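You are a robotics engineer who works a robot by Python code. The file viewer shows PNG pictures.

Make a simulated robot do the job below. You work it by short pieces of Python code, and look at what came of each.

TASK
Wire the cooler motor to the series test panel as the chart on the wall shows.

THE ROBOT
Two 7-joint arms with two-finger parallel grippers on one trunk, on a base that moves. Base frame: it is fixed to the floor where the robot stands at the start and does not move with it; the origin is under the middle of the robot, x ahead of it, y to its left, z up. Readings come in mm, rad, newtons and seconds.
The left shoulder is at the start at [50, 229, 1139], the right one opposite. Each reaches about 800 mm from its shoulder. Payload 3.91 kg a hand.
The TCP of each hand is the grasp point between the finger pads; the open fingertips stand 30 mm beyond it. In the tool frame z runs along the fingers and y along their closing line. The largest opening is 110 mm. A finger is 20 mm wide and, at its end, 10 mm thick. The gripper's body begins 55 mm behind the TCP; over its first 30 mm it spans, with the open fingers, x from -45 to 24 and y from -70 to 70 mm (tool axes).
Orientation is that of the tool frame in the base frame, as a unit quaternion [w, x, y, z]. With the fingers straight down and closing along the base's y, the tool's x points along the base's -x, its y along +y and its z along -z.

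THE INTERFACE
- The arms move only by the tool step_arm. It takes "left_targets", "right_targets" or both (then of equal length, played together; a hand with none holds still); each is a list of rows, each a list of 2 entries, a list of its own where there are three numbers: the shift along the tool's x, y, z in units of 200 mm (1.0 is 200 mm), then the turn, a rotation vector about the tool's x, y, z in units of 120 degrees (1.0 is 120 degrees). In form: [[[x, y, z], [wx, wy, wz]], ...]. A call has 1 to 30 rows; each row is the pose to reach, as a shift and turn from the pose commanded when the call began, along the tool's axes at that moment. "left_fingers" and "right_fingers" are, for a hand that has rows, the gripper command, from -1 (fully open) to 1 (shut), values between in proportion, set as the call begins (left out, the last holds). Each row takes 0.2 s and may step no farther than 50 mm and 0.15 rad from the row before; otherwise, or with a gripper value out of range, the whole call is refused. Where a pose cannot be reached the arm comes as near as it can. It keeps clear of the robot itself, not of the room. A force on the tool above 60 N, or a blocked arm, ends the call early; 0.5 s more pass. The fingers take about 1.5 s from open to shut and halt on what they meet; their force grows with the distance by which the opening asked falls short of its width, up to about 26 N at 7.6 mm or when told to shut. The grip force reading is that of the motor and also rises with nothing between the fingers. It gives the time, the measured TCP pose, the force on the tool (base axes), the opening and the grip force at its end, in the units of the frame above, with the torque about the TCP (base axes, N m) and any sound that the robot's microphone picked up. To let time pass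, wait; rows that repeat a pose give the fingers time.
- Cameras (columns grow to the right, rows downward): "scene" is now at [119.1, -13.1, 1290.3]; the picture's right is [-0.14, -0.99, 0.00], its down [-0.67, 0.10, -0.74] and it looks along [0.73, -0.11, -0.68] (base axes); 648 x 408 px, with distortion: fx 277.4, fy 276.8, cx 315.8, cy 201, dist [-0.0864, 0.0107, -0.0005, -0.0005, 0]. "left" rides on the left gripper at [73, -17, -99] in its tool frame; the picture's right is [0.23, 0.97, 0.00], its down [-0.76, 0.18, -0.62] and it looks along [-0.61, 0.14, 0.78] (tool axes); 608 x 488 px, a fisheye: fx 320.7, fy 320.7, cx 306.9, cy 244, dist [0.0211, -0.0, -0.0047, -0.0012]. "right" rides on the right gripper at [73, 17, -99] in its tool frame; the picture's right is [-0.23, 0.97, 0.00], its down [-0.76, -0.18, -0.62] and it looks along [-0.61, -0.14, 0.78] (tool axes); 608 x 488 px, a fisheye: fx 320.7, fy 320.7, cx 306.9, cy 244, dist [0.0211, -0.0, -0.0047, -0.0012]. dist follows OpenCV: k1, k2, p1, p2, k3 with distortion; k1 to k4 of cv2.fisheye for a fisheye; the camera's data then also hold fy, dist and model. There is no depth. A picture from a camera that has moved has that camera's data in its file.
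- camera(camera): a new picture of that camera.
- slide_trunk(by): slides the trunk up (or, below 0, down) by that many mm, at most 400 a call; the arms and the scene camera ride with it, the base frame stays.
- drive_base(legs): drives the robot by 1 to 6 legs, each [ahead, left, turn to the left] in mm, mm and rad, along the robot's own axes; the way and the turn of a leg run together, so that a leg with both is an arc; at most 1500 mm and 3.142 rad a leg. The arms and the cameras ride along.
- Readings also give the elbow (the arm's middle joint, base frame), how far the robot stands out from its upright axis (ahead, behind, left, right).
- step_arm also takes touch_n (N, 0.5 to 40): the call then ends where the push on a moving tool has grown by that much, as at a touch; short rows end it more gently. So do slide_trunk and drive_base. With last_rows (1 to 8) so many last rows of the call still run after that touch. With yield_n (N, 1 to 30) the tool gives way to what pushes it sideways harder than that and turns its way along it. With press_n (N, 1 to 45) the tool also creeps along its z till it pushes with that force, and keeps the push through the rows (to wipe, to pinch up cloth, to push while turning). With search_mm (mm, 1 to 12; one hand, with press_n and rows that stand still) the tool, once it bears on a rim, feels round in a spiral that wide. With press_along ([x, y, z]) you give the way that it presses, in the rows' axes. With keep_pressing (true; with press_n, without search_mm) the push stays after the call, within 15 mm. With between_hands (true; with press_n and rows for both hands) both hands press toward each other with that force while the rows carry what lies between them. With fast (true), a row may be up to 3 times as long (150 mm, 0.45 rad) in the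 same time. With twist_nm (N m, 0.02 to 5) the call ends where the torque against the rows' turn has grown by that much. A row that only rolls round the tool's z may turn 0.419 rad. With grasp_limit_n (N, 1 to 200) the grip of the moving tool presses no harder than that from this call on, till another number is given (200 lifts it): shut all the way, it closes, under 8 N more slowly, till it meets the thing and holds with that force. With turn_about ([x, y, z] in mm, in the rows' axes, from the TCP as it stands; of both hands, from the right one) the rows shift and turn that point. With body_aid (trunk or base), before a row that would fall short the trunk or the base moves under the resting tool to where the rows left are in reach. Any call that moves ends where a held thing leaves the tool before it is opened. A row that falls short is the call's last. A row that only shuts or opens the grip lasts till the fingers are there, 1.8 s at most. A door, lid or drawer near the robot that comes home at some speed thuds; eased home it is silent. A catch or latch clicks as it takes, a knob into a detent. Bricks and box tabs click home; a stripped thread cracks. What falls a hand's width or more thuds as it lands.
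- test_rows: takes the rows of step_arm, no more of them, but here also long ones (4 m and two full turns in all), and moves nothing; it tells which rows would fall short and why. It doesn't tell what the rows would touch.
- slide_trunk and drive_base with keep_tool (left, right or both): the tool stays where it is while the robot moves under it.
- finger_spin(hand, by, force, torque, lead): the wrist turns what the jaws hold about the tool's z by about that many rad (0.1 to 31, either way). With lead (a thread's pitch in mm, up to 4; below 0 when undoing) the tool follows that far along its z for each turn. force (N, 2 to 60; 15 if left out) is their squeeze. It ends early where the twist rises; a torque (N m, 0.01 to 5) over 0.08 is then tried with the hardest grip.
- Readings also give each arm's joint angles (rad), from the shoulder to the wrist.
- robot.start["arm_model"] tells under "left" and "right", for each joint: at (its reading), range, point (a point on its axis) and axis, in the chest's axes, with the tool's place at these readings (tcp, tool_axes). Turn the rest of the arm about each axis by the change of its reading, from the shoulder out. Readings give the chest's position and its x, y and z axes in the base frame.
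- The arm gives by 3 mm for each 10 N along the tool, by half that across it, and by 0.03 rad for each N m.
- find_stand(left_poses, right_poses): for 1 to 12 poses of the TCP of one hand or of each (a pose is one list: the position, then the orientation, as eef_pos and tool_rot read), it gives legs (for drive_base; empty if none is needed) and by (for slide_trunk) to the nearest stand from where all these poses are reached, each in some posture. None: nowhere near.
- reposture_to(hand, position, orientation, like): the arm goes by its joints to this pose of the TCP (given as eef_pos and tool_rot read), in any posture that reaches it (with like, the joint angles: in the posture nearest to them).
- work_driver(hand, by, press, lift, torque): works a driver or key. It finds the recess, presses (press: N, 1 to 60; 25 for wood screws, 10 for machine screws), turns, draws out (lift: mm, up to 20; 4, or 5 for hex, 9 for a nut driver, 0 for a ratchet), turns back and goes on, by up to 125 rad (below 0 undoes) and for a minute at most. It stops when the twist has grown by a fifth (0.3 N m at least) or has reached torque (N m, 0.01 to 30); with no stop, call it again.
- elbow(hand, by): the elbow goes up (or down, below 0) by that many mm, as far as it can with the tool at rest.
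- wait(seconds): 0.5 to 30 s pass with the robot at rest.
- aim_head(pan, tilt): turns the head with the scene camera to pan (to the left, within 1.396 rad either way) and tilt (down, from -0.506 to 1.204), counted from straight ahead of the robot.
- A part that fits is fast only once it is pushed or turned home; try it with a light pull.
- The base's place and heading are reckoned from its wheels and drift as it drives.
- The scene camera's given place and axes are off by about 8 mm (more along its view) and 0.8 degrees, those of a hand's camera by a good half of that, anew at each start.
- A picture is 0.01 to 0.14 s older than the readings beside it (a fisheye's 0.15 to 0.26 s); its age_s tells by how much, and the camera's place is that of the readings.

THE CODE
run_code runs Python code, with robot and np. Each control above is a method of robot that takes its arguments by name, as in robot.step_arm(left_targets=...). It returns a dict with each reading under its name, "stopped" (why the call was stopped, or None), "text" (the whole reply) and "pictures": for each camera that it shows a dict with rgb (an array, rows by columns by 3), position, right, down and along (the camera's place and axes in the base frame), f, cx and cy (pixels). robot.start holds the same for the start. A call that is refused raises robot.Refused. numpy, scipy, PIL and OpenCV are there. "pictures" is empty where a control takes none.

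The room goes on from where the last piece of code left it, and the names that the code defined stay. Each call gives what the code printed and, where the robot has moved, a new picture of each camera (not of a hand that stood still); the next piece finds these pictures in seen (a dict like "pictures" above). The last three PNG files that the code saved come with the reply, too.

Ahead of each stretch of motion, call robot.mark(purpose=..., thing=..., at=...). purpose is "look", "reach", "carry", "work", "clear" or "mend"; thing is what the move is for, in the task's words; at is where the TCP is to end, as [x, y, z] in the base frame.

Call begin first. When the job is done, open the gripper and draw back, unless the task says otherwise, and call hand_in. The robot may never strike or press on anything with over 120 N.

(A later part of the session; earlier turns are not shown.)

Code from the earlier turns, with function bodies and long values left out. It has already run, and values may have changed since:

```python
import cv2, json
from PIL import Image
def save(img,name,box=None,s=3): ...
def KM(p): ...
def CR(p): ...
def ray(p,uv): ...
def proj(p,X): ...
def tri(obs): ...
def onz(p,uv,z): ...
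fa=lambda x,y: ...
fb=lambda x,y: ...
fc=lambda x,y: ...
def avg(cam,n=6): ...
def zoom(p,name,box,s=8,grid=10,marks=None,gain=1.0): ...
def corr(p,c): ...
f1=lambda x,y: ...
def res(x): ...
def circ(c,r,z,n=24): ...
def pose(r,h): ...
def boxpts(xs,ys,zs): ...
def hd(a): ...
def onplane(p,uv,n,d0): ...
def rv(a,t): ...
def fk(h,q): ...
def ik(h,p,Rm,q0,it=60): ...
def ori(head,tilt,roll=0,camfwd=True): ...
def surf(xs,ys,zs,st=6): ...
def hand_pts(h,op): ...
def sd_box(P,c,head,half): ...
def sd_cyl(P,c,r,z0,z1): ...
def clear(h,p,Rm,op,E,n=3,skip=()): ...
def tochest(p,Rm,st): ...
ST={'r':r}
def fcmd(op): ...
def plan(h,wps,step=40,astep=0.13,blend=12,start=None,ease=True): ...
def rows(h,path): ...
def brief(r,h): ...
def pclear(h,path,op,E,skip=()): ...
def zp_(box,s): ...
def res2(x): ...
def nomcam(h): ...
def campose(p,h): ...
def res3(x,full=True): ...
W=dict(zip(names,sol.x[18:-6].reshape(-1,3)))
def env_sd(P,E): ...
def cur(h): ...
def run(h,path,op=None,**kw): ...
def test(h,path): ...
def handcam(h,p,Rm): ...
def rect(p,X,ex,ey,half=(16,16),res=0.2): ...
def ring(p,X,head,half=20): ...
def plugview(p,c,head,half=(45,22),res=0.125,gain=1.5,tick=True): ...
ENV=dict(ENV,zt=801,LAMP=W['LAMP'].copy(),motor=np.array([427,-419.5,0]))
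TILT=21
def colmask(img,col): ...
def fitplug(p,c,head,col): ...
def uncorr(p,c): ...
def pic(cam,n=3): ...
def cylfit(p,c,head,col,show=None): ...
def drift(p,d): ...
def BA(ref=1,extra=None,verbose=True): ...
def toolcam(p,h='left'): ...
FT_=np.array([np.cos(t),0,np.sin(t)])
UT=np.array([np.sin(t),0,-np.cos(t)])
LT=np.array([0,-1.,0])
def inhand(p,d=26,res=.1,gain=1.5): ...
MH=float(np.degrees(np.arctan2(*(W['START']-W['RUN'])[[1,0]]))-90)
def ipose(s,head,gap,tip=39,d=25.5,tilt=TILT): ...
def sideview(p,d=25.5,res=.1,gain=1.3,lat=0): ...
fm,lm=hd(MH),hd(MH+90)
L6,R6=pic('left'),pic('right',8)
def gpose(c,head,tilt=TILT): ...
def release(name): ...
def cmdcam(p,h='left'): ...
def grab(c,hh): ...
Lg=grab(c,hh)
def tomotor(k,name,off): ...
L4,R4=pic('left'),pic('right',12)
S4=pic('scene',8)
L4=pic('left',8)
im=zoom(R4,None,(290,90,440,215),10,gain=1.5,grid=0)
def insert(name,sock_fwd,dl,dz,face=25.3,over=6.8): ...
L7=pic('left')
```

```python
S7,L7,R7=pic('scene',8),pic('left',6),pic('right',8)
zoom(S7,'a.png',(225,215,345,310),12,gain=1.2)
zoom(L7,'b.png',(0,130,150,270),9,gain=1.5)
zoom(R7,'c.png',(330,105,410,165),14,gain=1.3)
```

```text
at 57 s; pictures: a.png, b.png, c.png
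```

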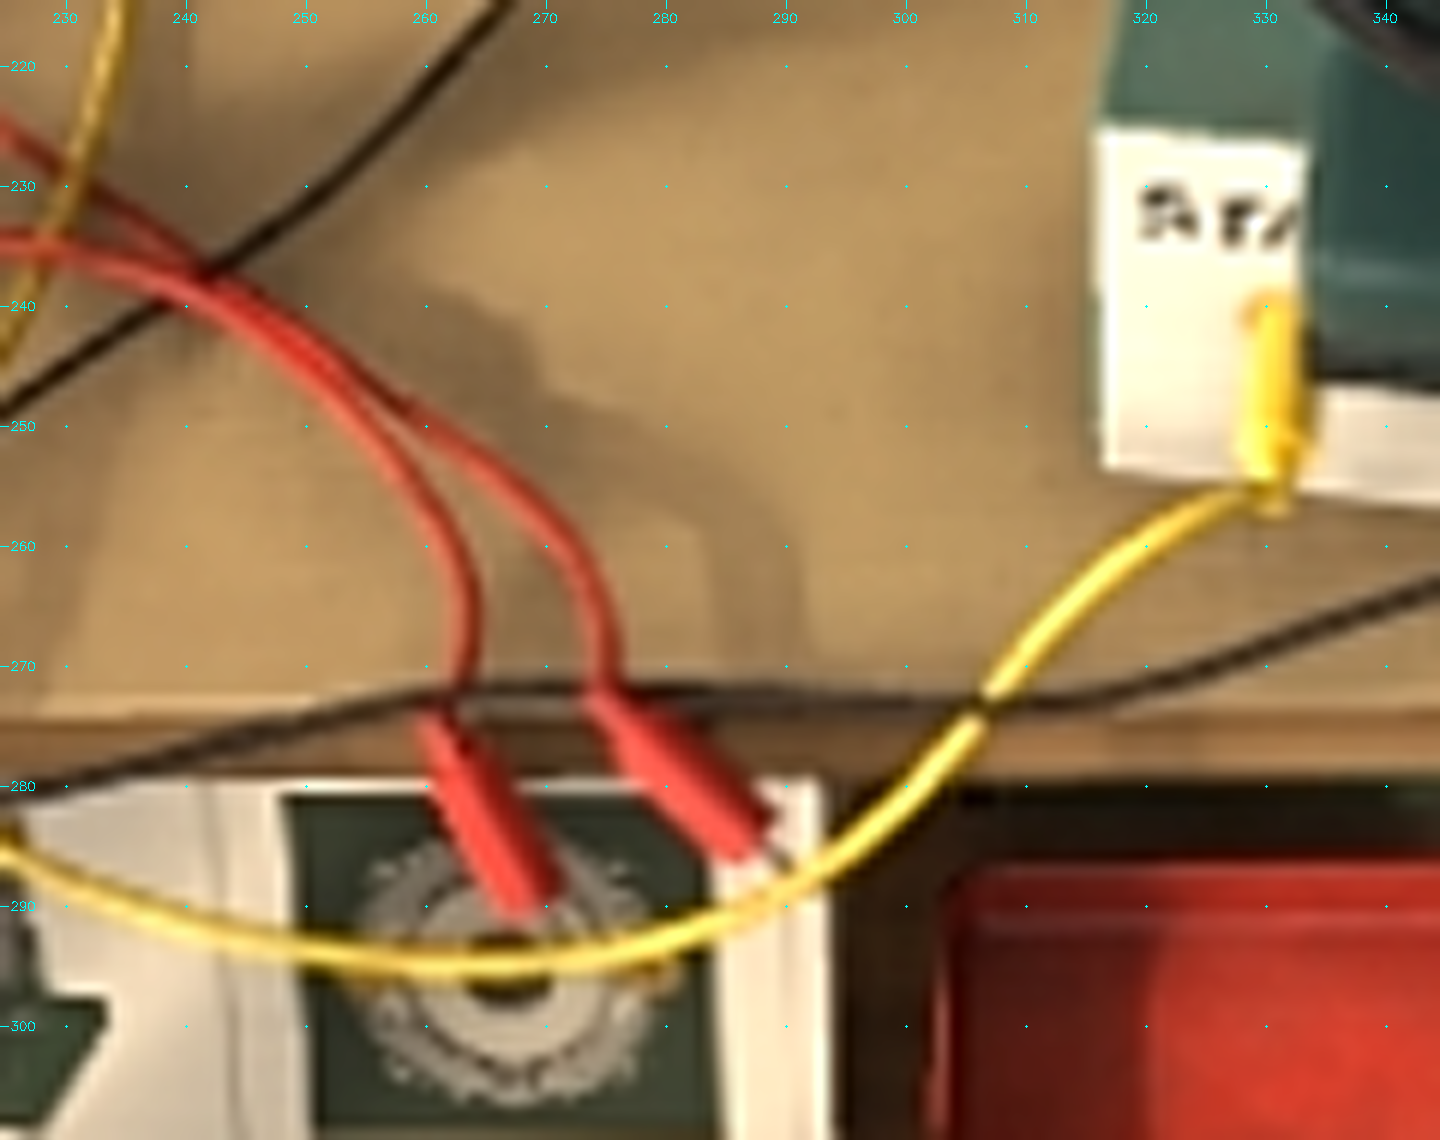

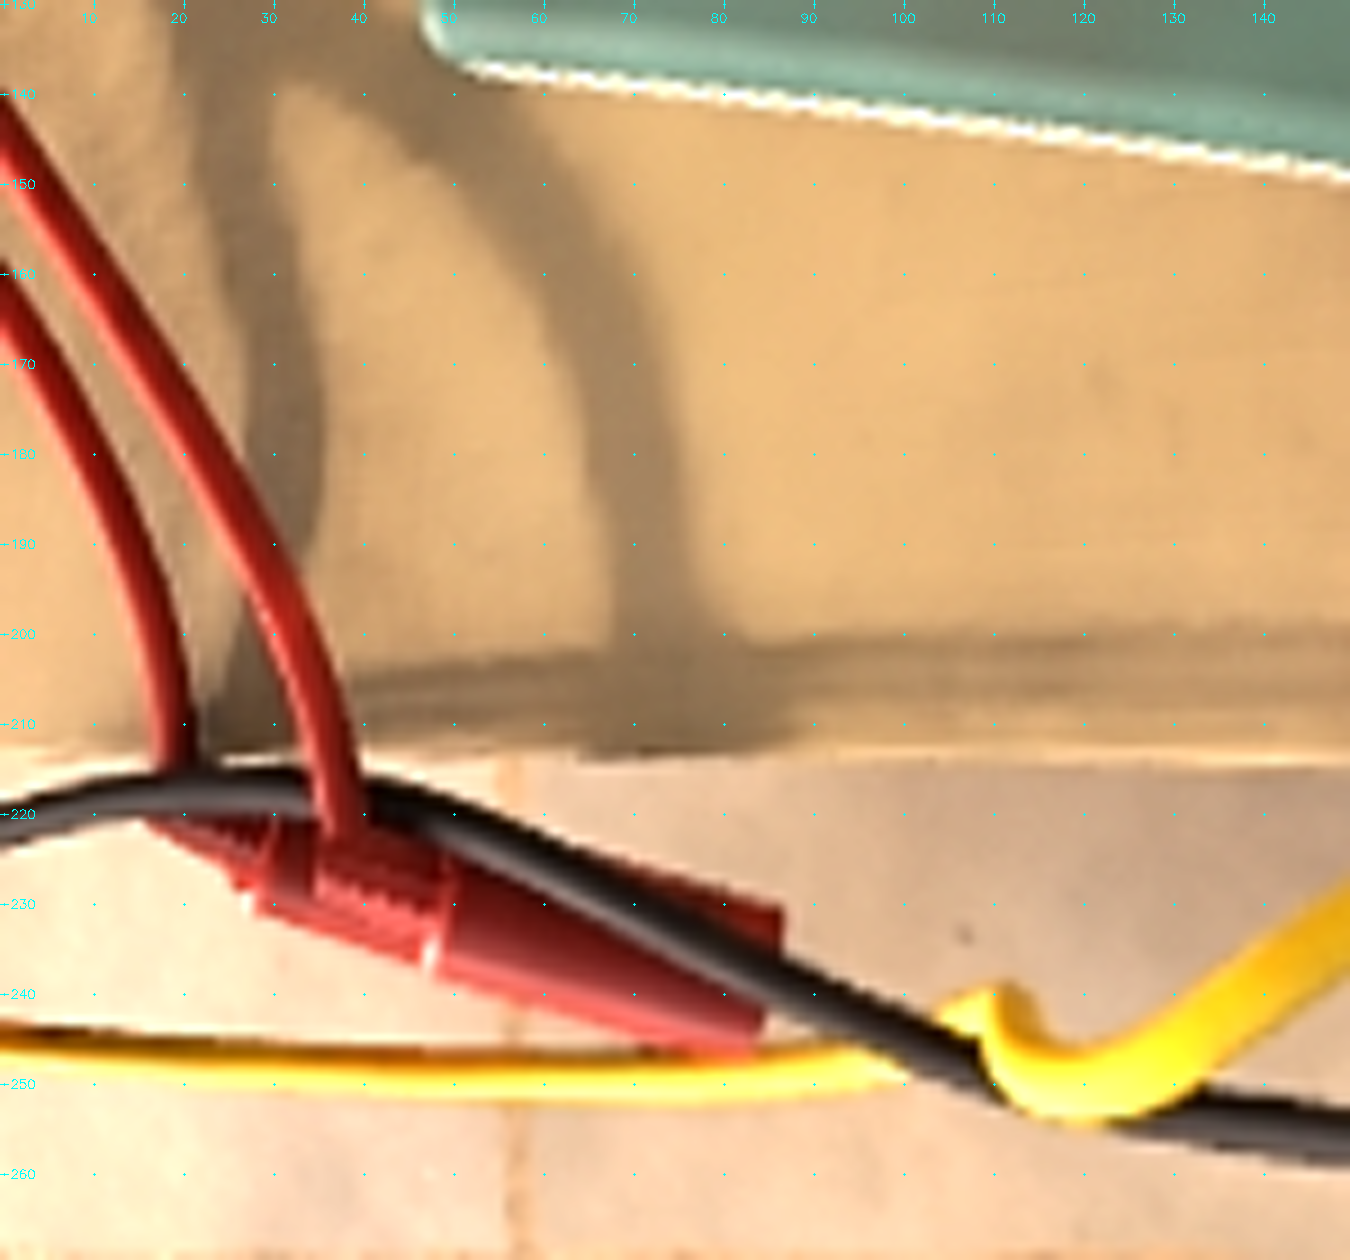

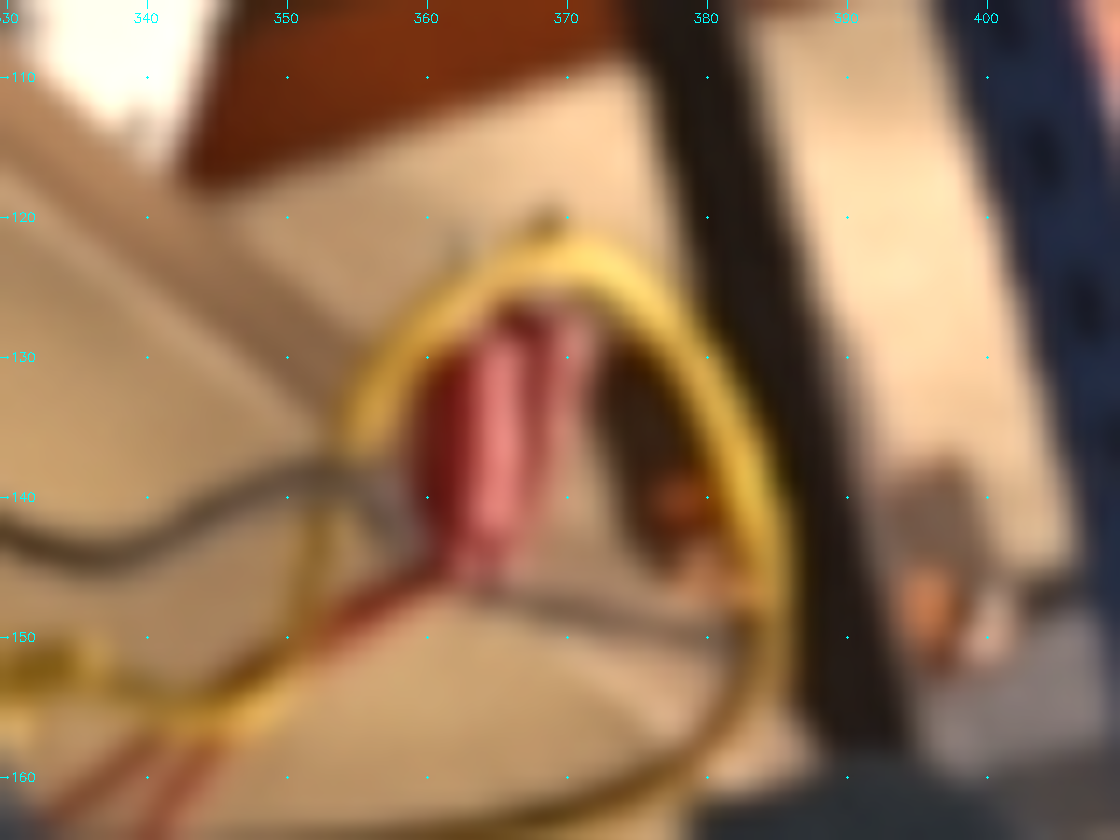

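```python
ft_,lt_=hd(-14.9),hd(75.1)
uv_=lambda x:np.array([x@ft_,x@lt_,x[2]])
for n,o in {'A tail':[(S7,(274,272.3)),(L7,(35.5,225)),(R7,(363.5,146))],'A face':[(S7,(287,284.3)),(L7,(85,238))],'B tail':[(S7,(260.5,274)),(L7,(17,218.5))],'yb cross':[(S7,(306.3,273.3)),(L7,(105,245)),(R7,(353,138))]}.items():
    x,e=tri(o);print(n,x,uv_(x),e)
print('B face',tri([(S4,(269.5,290)),(L4,(58,211)),(R4,(373.5,129))]))
def curve3(p1,c1,p2,c2):
    c2=np.array(c2,float);t=np.linspace(0,len(c2)-1,200);D=np.c_[np.interp(t,range(len(c2)),c2[:,0]),np.interp(t,range(len(c2)),c2[:,1])];out=[]
    for u in c1:
        zs=np.arange(760,880,.5);o,d=ray(p1,u);X=o+d*((zs-o[2])/d[2])[:,None];U=proj(p2,X);dd=np.linalg.norm(U[:,None]-D[None],axis=2).min(1);i=dd.argmin();out.append(X[i]);print(u,X[i],uv_(X[i]),round(dd[i],1))
    return np.array(out)
cA=curve3(S7,[(275,268),(273.5,263),(270.5,258),(265,253)],L7,[(38,222),(35.5,206),(30,192),(20,175),(10,159),(0,143),(-10,128)])
cB=curve3(S7,[(263.3,269),(263.3,264),(261.5,259),(258,253.5)],L7,[(19.5,216),(18,204),(14,190),(8,176),(0,162),(-10,146)])
for u in [(241,238),(229,234),(231,230),(200,231),(168,212),(200,208),(241,185),(250,231),(270,210),(295,195),(230,273.5),(340,273.5),(316.3,253.3)]:x=onz(S7,u,803);print(u,x,uv_(x))
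```

```text
A tail [447.23 -59.35 814.35] [447.45  57.64 814.35] [[0.1, -0.2], [-2.4, 3.0], [-1.1, -0.9]]
A face [427.77 -80.55 788.88] [434.1   32.16 788.88] [[0.5, 0.4], [-1.4, -0.6]]
B tail [458.05 -31.93 801.68] [450.86  86.92 801.68] [[0.1, 0.2], [-0.5, -0.3]]
yb cross [ 424.76 -119.94  821.21] [441.32  -6.69 821.21] [[-0.0, -0.7], [1.1, -1.6], [1.2, -0.3]]
B face (array([428.79, -44.51, 782.98]), [[0.6, -0.2], [-5.0, 5.3], [-2.2, -1.5]])
(275, 268) [460.46 -62.68 808.5 ] [461.09  57.83 808.5 ] 0.2
(273.5, 263) [472.38 -61.7  810.  ] [472.36  61.84 810.  ] 0.1
(270.5, 258) [485.45 -57.64 811.5 ] [483.95  69.12 811.5 ] 0.2
(265, 253) [502.64 -48.26 810.  ] [498.15  82.6  810.  ] 0.2
(263.3, 269) [468.52 -38.94 802.5 ] [462.78  82.85 802.5 ] 0.2
(263.3, 264) [479.45 -40.7  804.5 ] [473.79  83.95 804.5 ] 0.1
(261.5, 259) [491.64 -38.82 806.5 ] [485.09  88.9  806.5 ] 0.3
(258, 253.5) [506.82 -33.48 808.  ] [498.39  97.96 808.  ] 0.2
(241, 238) [564.89  -0.78 803.  ] [546.1 144.5 803. ]
(229, 234) [584.5  25.5 803. ] [558.29 174.94 803.  ]
(231, 230) [595.96  20.32 803.  ] [570.7  172.87 803.  ]
(200, 231) [612.14  92.36 803.  ] [567.81 246.66 803.  ]
(168, 212) [701.44 175.96 803.  ] [632.61 350.41 803.  ]
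(200, 208) [694.38  94.87 803.  ] [646.64 270.23 803.  ]
(241, 185) [760.46 -15.09 803.  ] [738.77 180.95 803.  ]
(250, 231) [580.93 -22.94 803.  ] [567.3  127.21 803.  ]
(270, 210) [638.55 -78.79 803.  ] [637.34  88.05 803.  ]
(295, 195) [ 677.76 -151.69  803.  ] [693.97  27.68 803.  ]
(230, 273.5) [474.88  28.74 803.  ] [451.52 149.88 803.  ]
(340, 273.5) [ 415.85 -187.67  803.  ] [450.13 -74.44 803.  ]
(316.3, 253.3) [ 477.86 -155.01  803.  ] [501.65 -26.92 803.  ]
at 57 s; pictures: none, as the robot has not moved
```

```python
gA=np.array([477,-60.5,810.5]);Rg=ori(12,5)
pg=gA*[1,1,0]-2*hd(12)-1.5*hd(102)+[0,0,833]
p,Rm=cur('left')
path=plan('left',[(p-55*Rm[:,2],Rm),([420,-140,935],ori(-8,14)),(pg+[0,0,45],Rg)],step=36,blend=15);pclear('left',path,30,ENV)
if test('left',path):
    release("black lead's plug in COMMON")
    r=run('left',path[:3])
    robot.mark(purpose="mend",thing="red lead",at=pg.tolist())
    r=run('left',path[3:],16)
    L1,S1_=pic('left'),pic('scene')
    zoom(L1,'a.png',(180,40,440,300),5,marks=proj(cmdcam(L1),np.r_[cA,cB]),gain=1.3)
```

```text
9 rows; clear [(9.5, 'fing', 'box', 0), (48.2, 'fing', 'table', 8), (50.4, 'body', 'box', 8), (91.9, 'body', 'motor', 0), (97.9, 'fing', 'motor', 0)]
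every row is in reach
t 58.1 pos [416.3, -230.5, 875.3] F [0.4, -0.2, -0.5] T [0.01, 0.03, 0.04] op 29.6 0.1 q [1.449, 0.483, -1.717, 1.951, -2.11, 1.504, 1.81] elbow [510.5, 49.3, 1100.4] chest [26.0, -10.4, 1136.8] stop None ["left joints allow a turn about the tool's z of: [5.061, -1.745]"]
  err [-0.61  0.25  0.25] [-0.17 -0.05 -0.03]
t 59.2 pos [402.8, -201.1, 928.6] F [0.3, -0.1, 0.0] T [0.03, -0.01, -0.04] op 29.6 0.0 q [1.531, 0.545, -1.639, 2.087, -1.967, 1.616, 1.894] elbow [513.6, 65.7, 1129.1] chest [27.2, -10.0, 1138.9] stop None ["left joints allow a turn about the tool's z of: [5.061, -1.222]"]
  err [-0.51  1.61  0.76] [-0.    0.06  0.04]
t 60.8 pos [474.6, -61.2, 879.2] F [0.3, -0.3, 0.3] T [0.01, 0.01, 0.01] op 15.7 0.0 q [1.401, 1.066, -1.63, 2.152, -1.833, 1.48, 2.014] elbow [503.5, 226.8, 1109.6] chest [26.3, -9.5, 1138.7] stop None ["left joints allow a turn about the tool's z of: [5.061, -1.047]"]
  err [-0.76  1.18  1.2 ] [-0.06 -0.08  0.06]
at 61 s; pictures: scene, left, a.png
```

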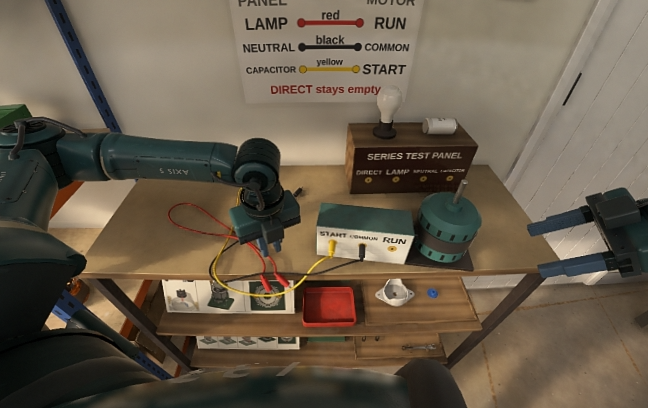

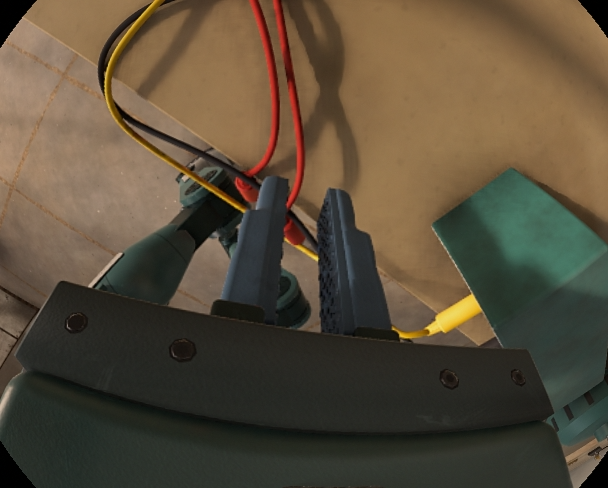

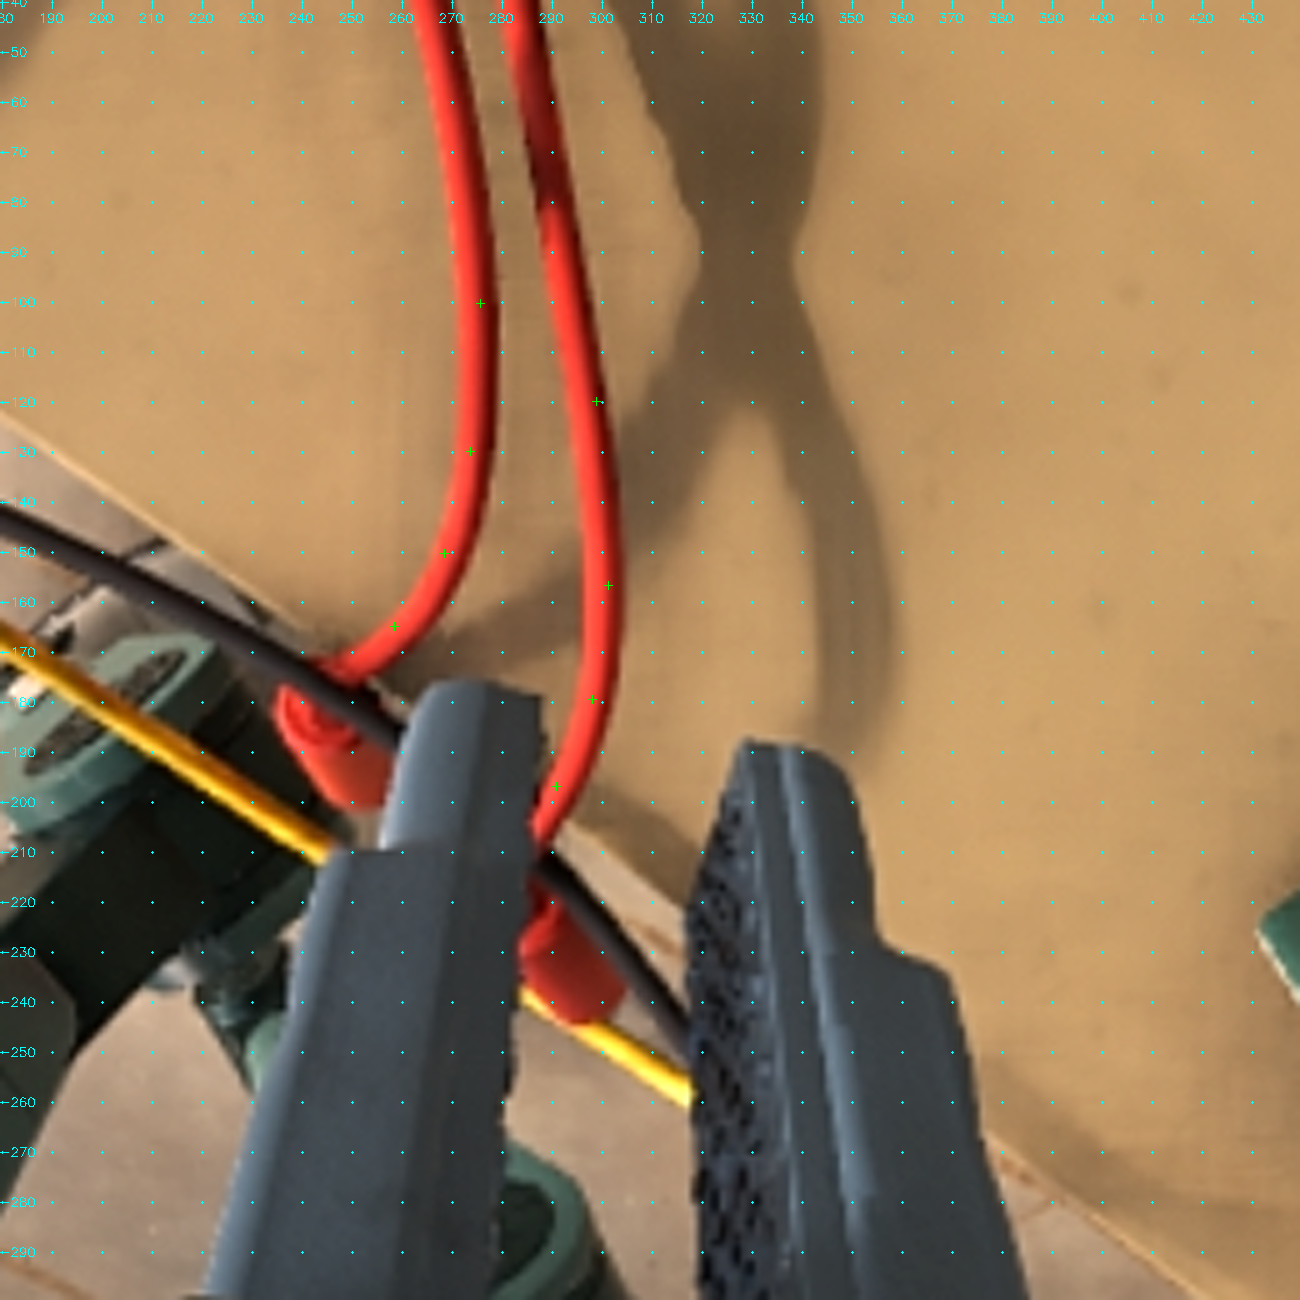

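```python
pg=np.array([474,-61.3,833.])-2*hd(12)-2.5*hd(102)
r=run('left',plan('left',[(pg+[0,0,25],Rg),(pg,Rg)],step=14,blend=4))
r=run('left',[(pg+1.5*hd(102),Rg)],0)
Lg=pic('left')
r=run('left',plan('left',[(pg+[3,-3,72],Rg)],step=16))
S1_,R1_=pic('scene'),pic('right')
zoom(S1_,'a.png',(155,170,385,315),6,gain=1.3)
im=zoom(R1_,None,(290,90,440,215),7,gain=1.5,grid=0);Image.fromarray(im[::-1,::-1]).save('c.png')
```

```text
t 62.1 pos [472.4, -64.3, 832.6] F [-0.1, 0.1, -0.3] T [-0.01, 0.0, 0.01] op 15.7 0.2 q [1.307, 1.03, -1.674, 2.105, -1.939, 1.401, 2.032] elbow [507.6, 221.5, 1089.4] chest [26.4, -9.6, 1138.7] stop None ["left joints allow a turn about the tool's z of: [5.061, -1.047]"]
  err [-0.16 -0.14 -0.4 ] [ 0.16  0.06 -0.05]
t 62.8 pos [472.4, -62.5, 833.9] F [1.0, -0.7, 0.5] T [0.03, 0.0, -0.01] op 2.7 25.9 q [1.307, 1.035, -1.674, 2.107, -1.939, 1.401, 2.03] elbow [507.0, 219.4, 1090.5] chest [26.4, -9.5, 1138.7] stop None ["left joints allow a turn about the tool's z of: [5.061, -1.047]"]
  err [0.15 0.19 0.9 ] [ 0.16  0.06 -0.05]
t 64.6 pos [475.9, -66.5, 905.4] F [0.2, -0.3, -0.5] T [0.01, 0.01, 0.0] op 2.7 26.1 q [1.457, 1.056, -1.597, 2.157, -1.765, 1.538, 2.012] elbow [508.6, 222.5, 1117.6] chest [26.4, -9.5, 1138.6] stop None ["left joints allow a turn about the tool's z of: [4.887, -0.873]"]
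  err [0.34 0.66 0.4 ] [ 0.16  0.06 -0.05]
at 65 s; pictures: scene, left, a.png, c.png
```

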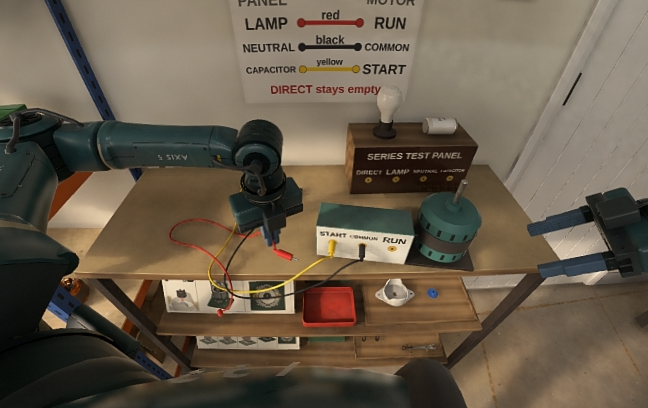

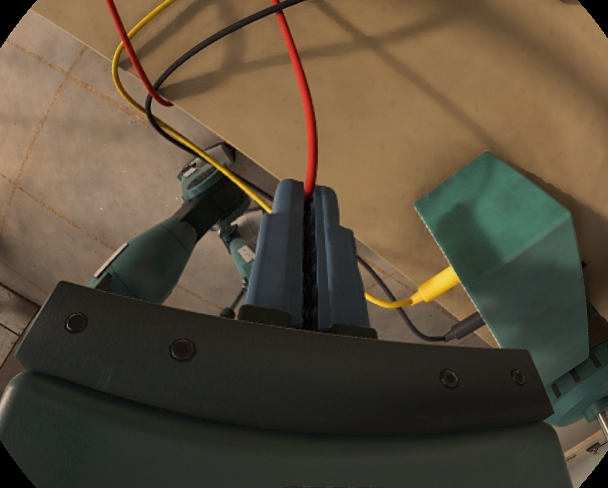

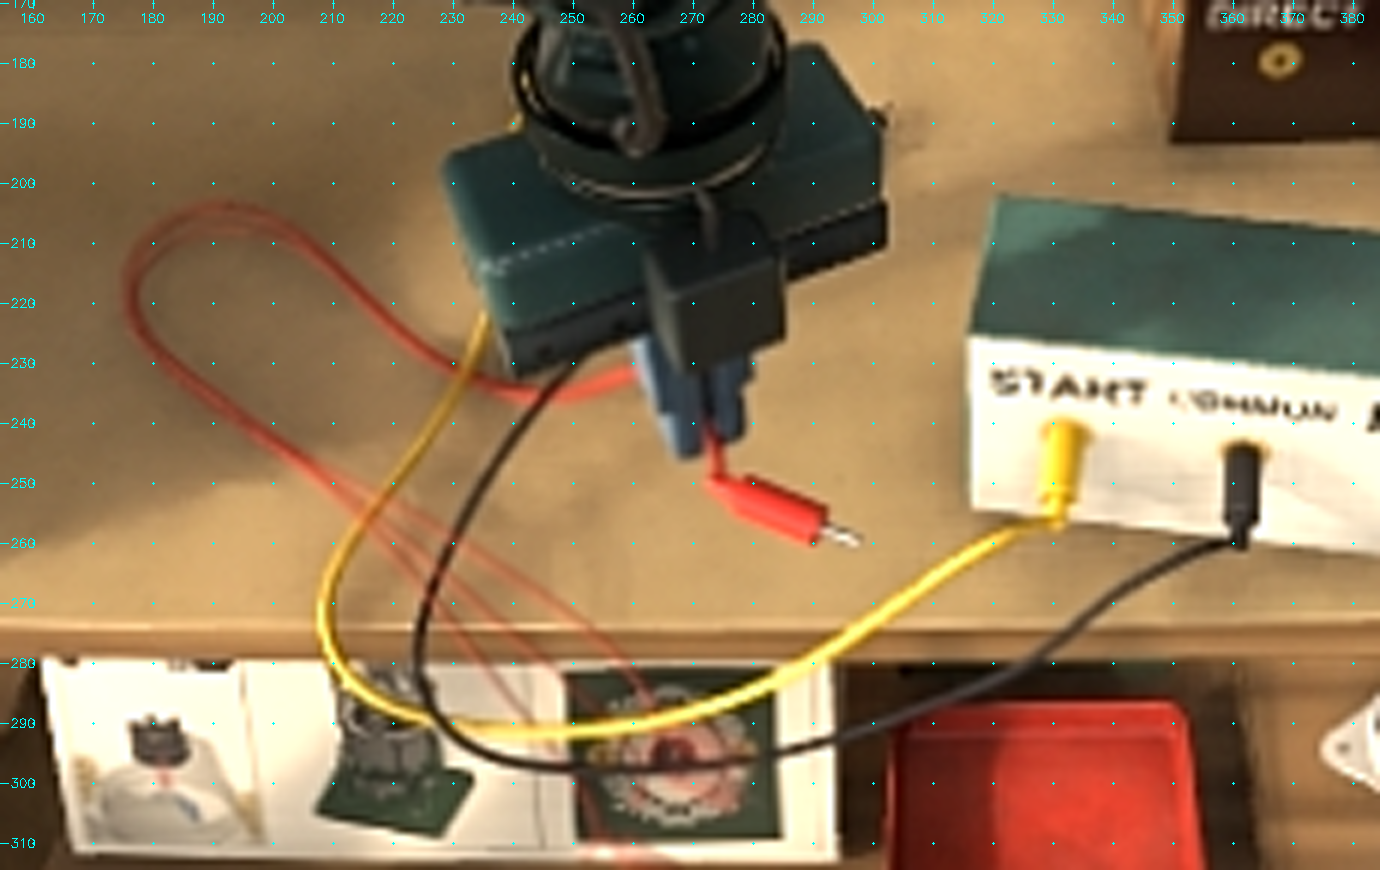

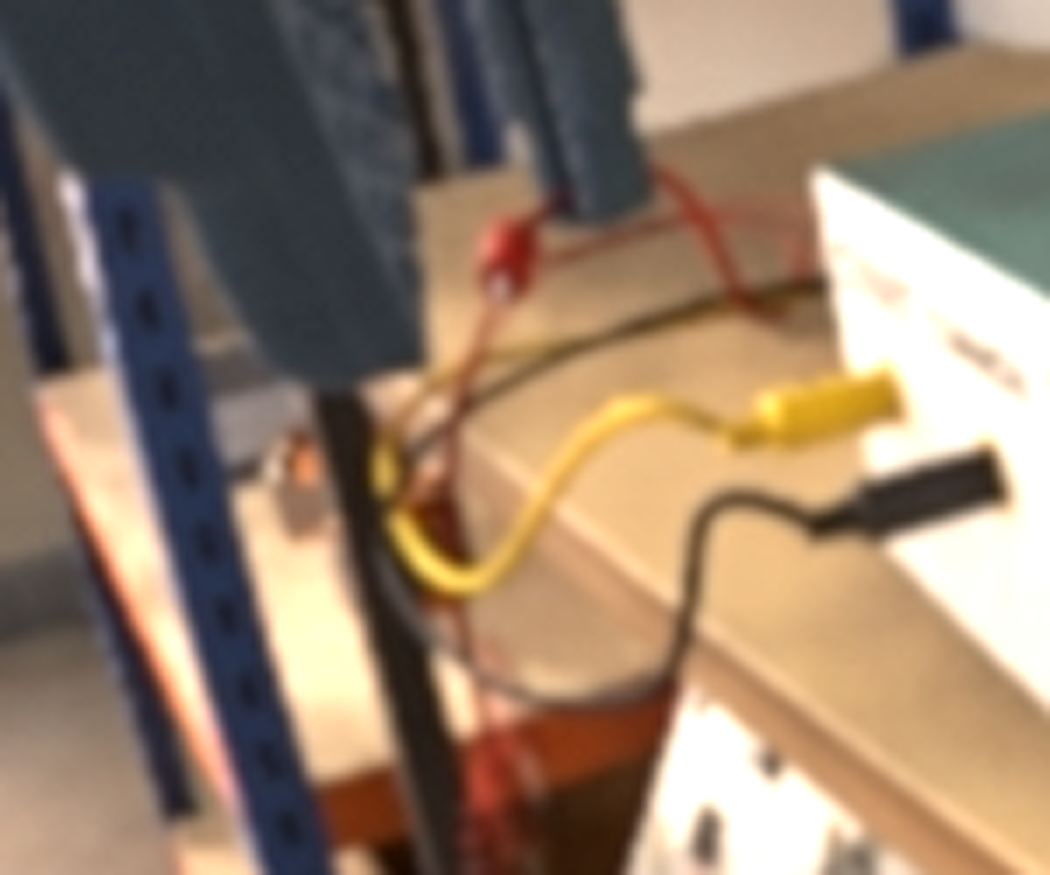

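```python
a=pic('scene',1);Lq=pic('left',1);Rq=pic('right',1);b=pic('scene',1)
print(np.abs(cv2.blur(a['rgb'][195:345,160:340].astype(float)-b['rgb'][195:345,160:340],(3,3))).max())
zoom(b,'a.png',(155,170,385,345),6,gain=1.3)
im=zoom(Rq,None,(290,60,440,215),7,gain=1.5,grid=0);Image.fromarray(im[::-1,::-1]).save('c.png')
zoom(Lq,'b.png',(60,0,360,240),4,gain=1.3,grid=20)
```

```text
86.77777777777777
at 68 s; pictures: a.png, c.png, b.png
```

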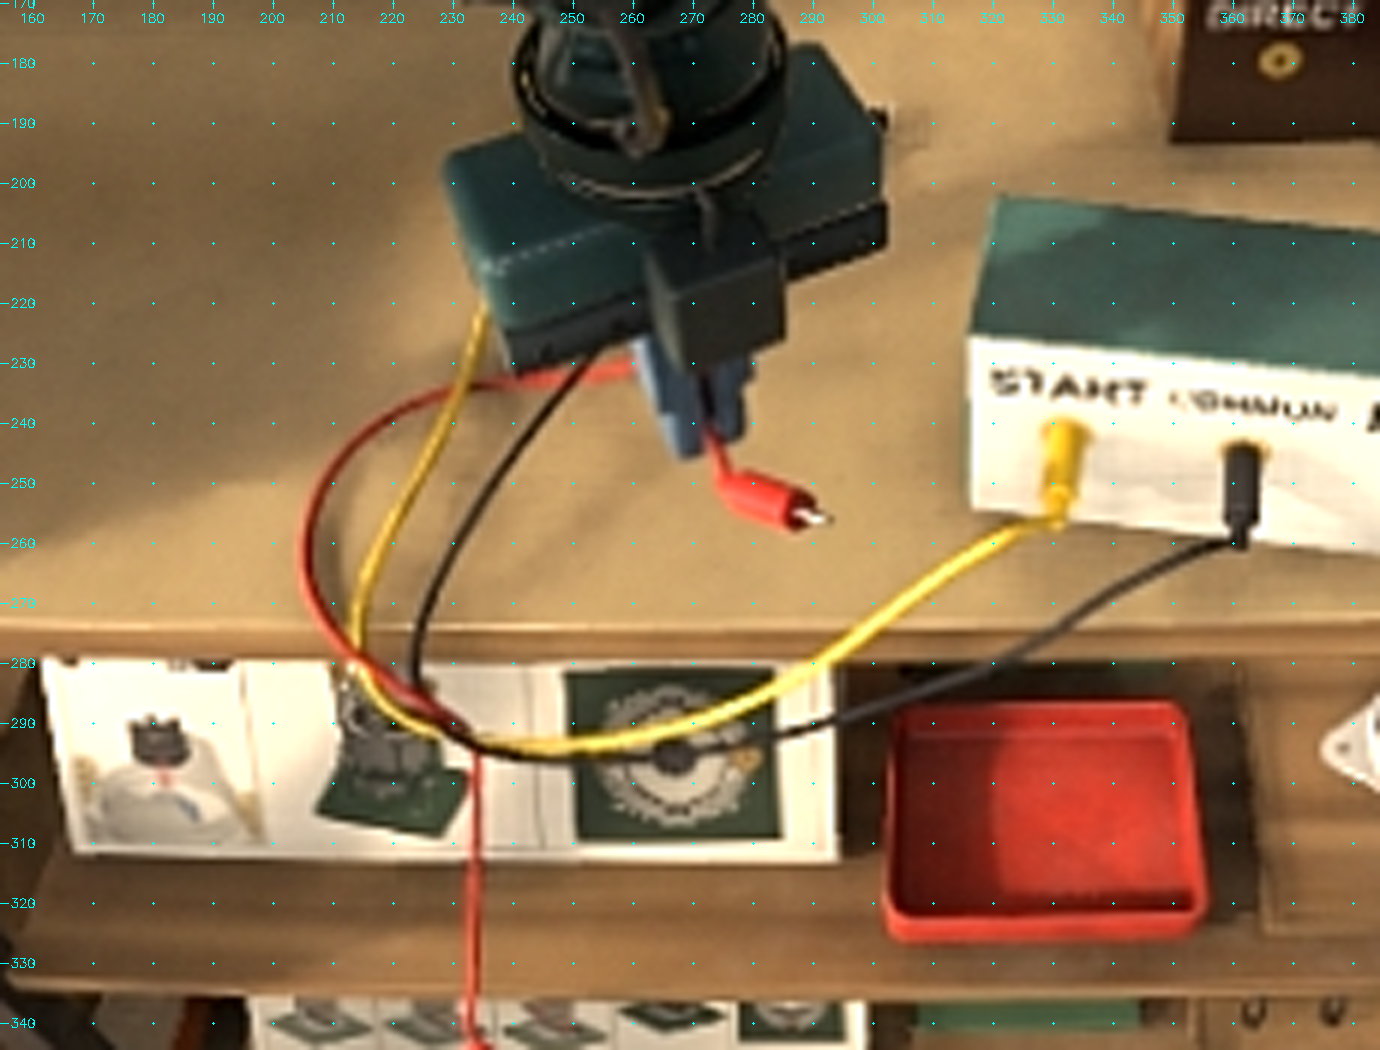

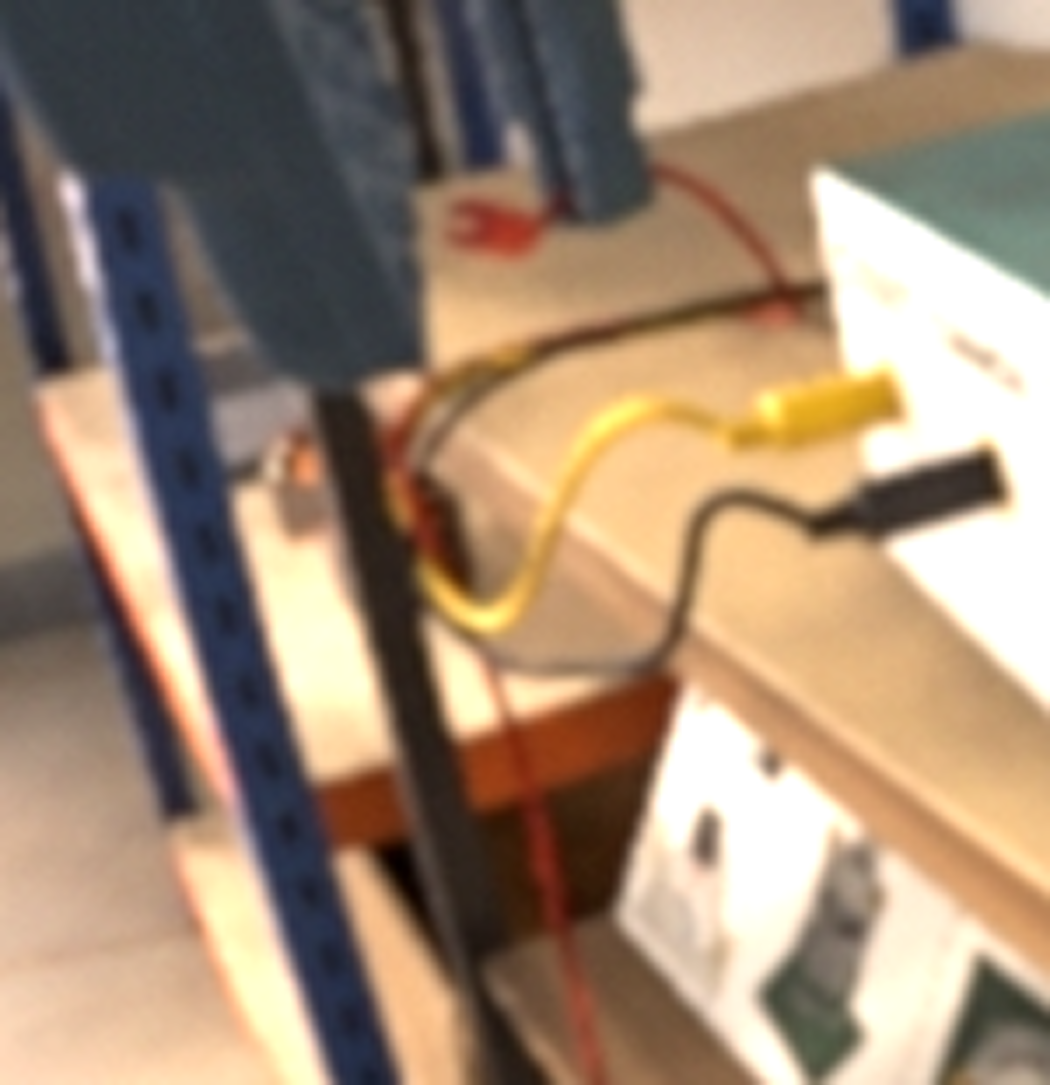

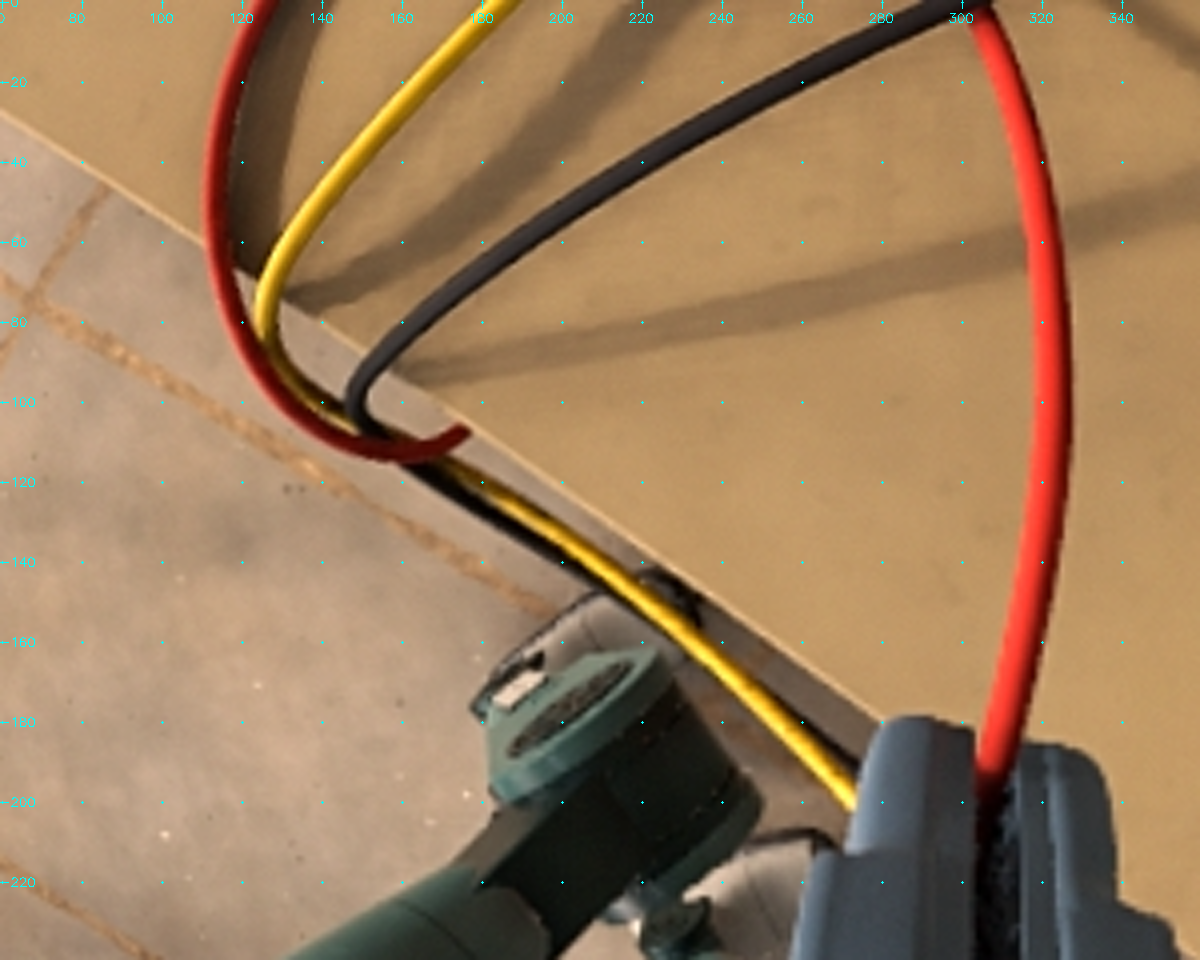

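```python
a=pic('scene',1);Lq=pic('left',1);Rq=pic('right',1);b=pic('scene',1)
Image.fromarray(np.hstack([zoom(q,None,(170,200,320,380),5,gain=1.3) for q in (a,b)])).save('a.png')
im=zoom(Rq,None,(290,0,440,215),5,gain=1.5);Image.fromarray(im).save('c.png')
zoom(Lq,'b.png',(60,0,360,240),3,gain=1.3,grid=20)
```

```text
at 71 s; pictures: a.png, c.png, b.png
```

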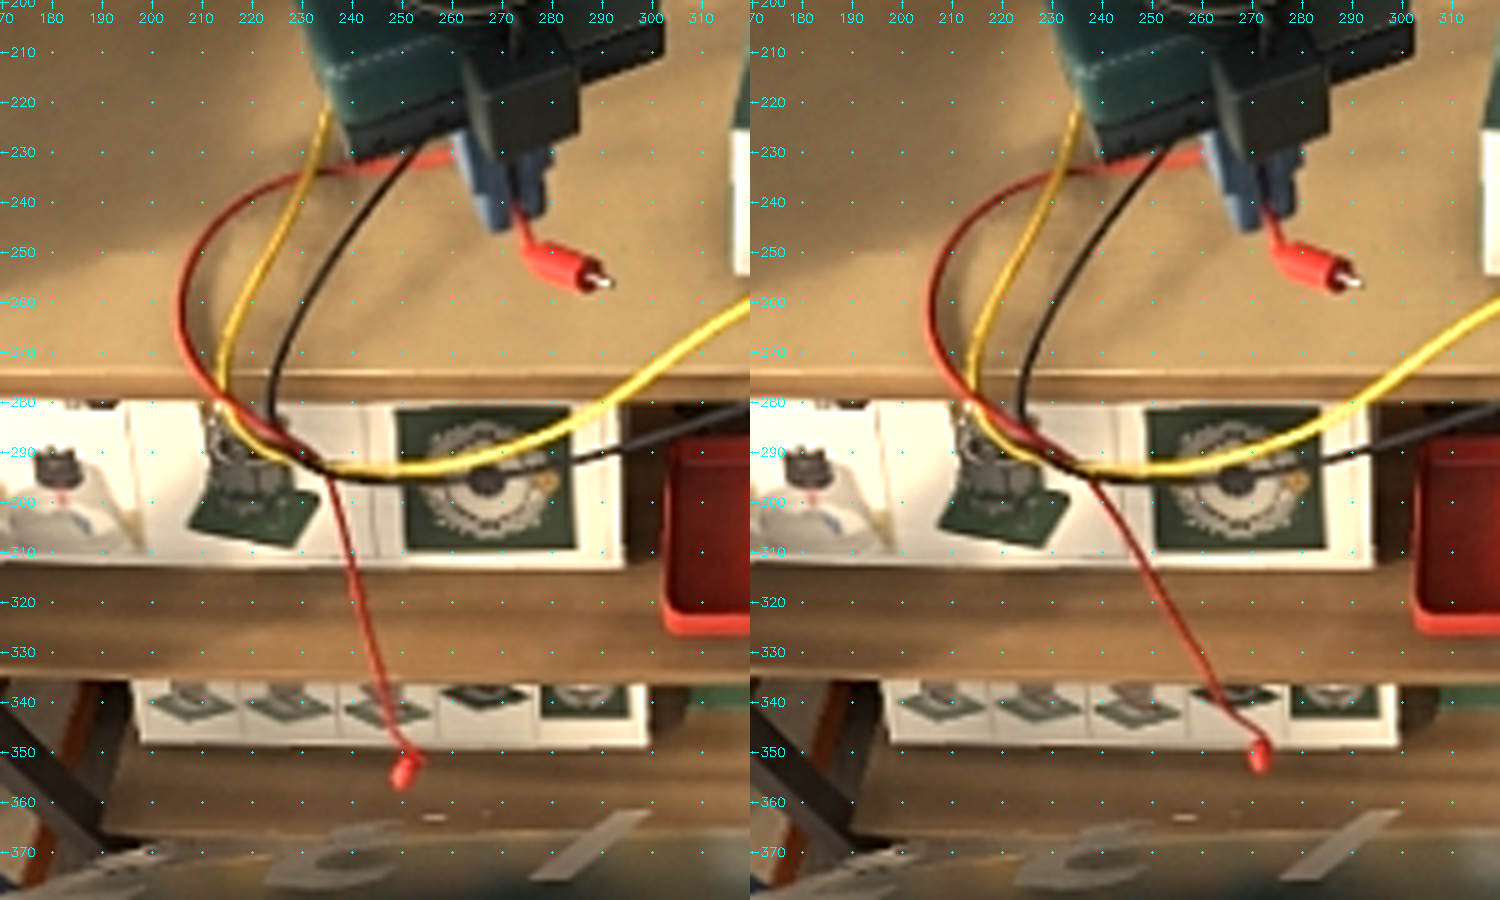

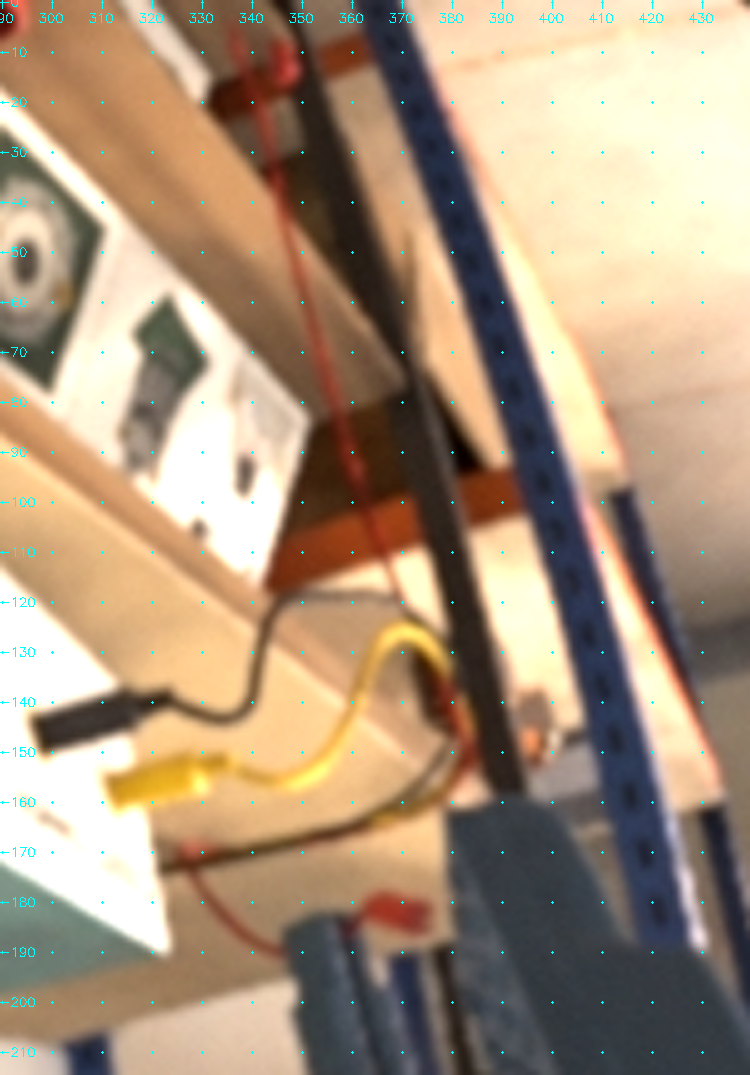

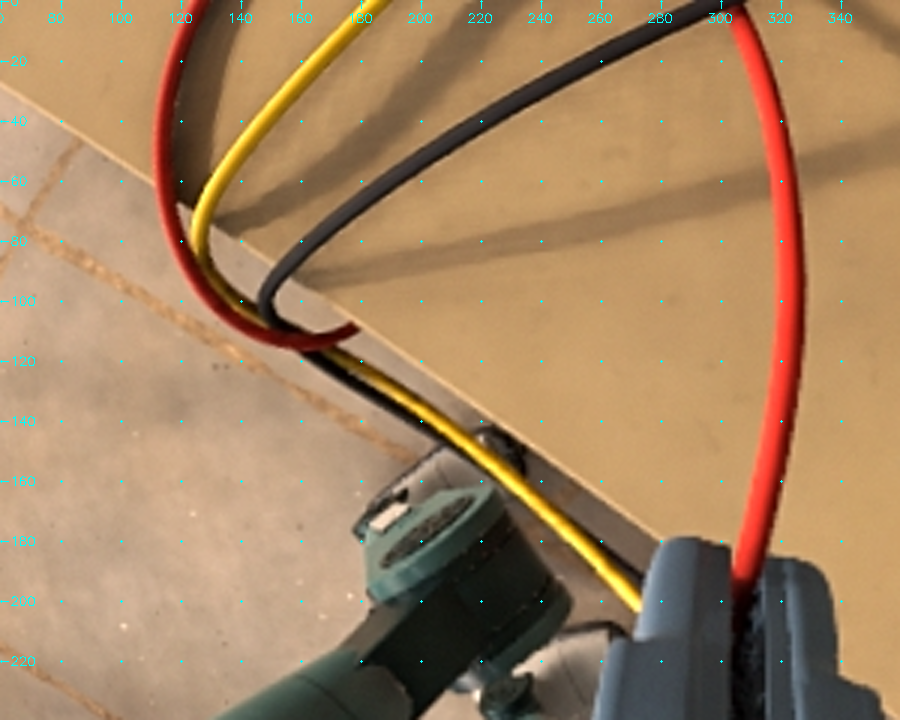

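```python
tl=tri([(b,(274.7,249)),(Rq,(361.5,182))]);tp=tri([(b,(292.3,256.4)),(Rq,(378,182.5))]);fc_=tri([(b,(288,255)),(Rq,(374,182.5))]);print(tl,fc_,tp,cur('left')[0])
d=fc_[0]-tl[0];print(np.linalg.norm(d),np.degrees(np.arctan2(d[1],d[0])),np.degrees(np.arcsin(d[2]/np.linalg.norm(d))))
for u in [(255,228),(245,241),(225,270),(235,221),(214,272),(206,260),(220,237)]:x=onz(b,u,806);print(u,x,uv_(x))
```

```text
(array([456.76, -69.19, 879.79]), [[0.1, -1.4], [1.0, -1.2]]) (array([423.84, -88.64, 893.63]), [[0.0, -0.3], [0.2, -0.3]]) (array([414.47, -94.56, 897.75]), [[-0.0, 0.3], [-0.2, 0.3]]) [475.56 -67.16 905.  ]
40.670048645365576 -149.42659098903354 19.8924626317842
(255, 228) [586.14 -35.38 806.  ] [575.53 116.52 806.  ]
(245, 241) [552.43  -8.99 806.  ] [536.17 133.36 806.  ]
(225, 270) [485.17  38.23 806.  ] [459.02 161.7  806.  ]
(235, 221) [622.     9.22 806.  ] [598.72 168.85 806.  ]
(214, 272) [485.97  60.66 806.  ] [454.04 183.58 806.  ]
(206, 260) [521.3   77.13 806.  ] [483.94 208.58 806.  ]
(220, 237) [579.49  46.04 806.  ] [548.17 193.5  806.  ]
at 71 s; pictures: none, as the robot has not moved
```

```python
pe=np.array([600,-102,831.8]);Re=ori(50,5)
robot.mark(purpose="mend",thing="red lead",at=pe.tolist())
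path=plan('left',[([560,-105,885],ori(38,5)),(pe+[-3,-3,22],Re),(pe,Re)],step=18,astep=.1,blend=8);pclear('left',path,5,ENV)
if test('left',path):
    r=run('left',path)
    a=pic('scene',1);Lq=pic('left',1)
    zoom(a,'a.png',(155,150,385,365),5,gain=1.3)
```

```text
11 rows; clear [(2.0, 'fing', 'table', 10), (39.9, 'body', 'box', 7), (52.5, 'fing', 'box', 2), (70.2, 'wrist', 'box', 10), (83.7, 'body', 'table', 10)]
every row is in reach
t 73.5 pos [600.5, -102.3, 830.8] F [0.0, -0.3, 0.1] T [-0.02, -0.04, -0.01] op 2.7 25.9 q [1.323, 0.862, -1.583, 1.534, -1.796, 1.426, 2.269] elbow [517.6, 169.9, 1086.9] chest [26.3, -9.6, 1138.6] stop None ["left joints allow a turn about the tool's z of: [5.236, -0.698]"]
  err [ 0.5 -0.3 -1. ] [ 0.34 -0.02 -0.14]
at 74 s; pictures: scene, left, a.png
```

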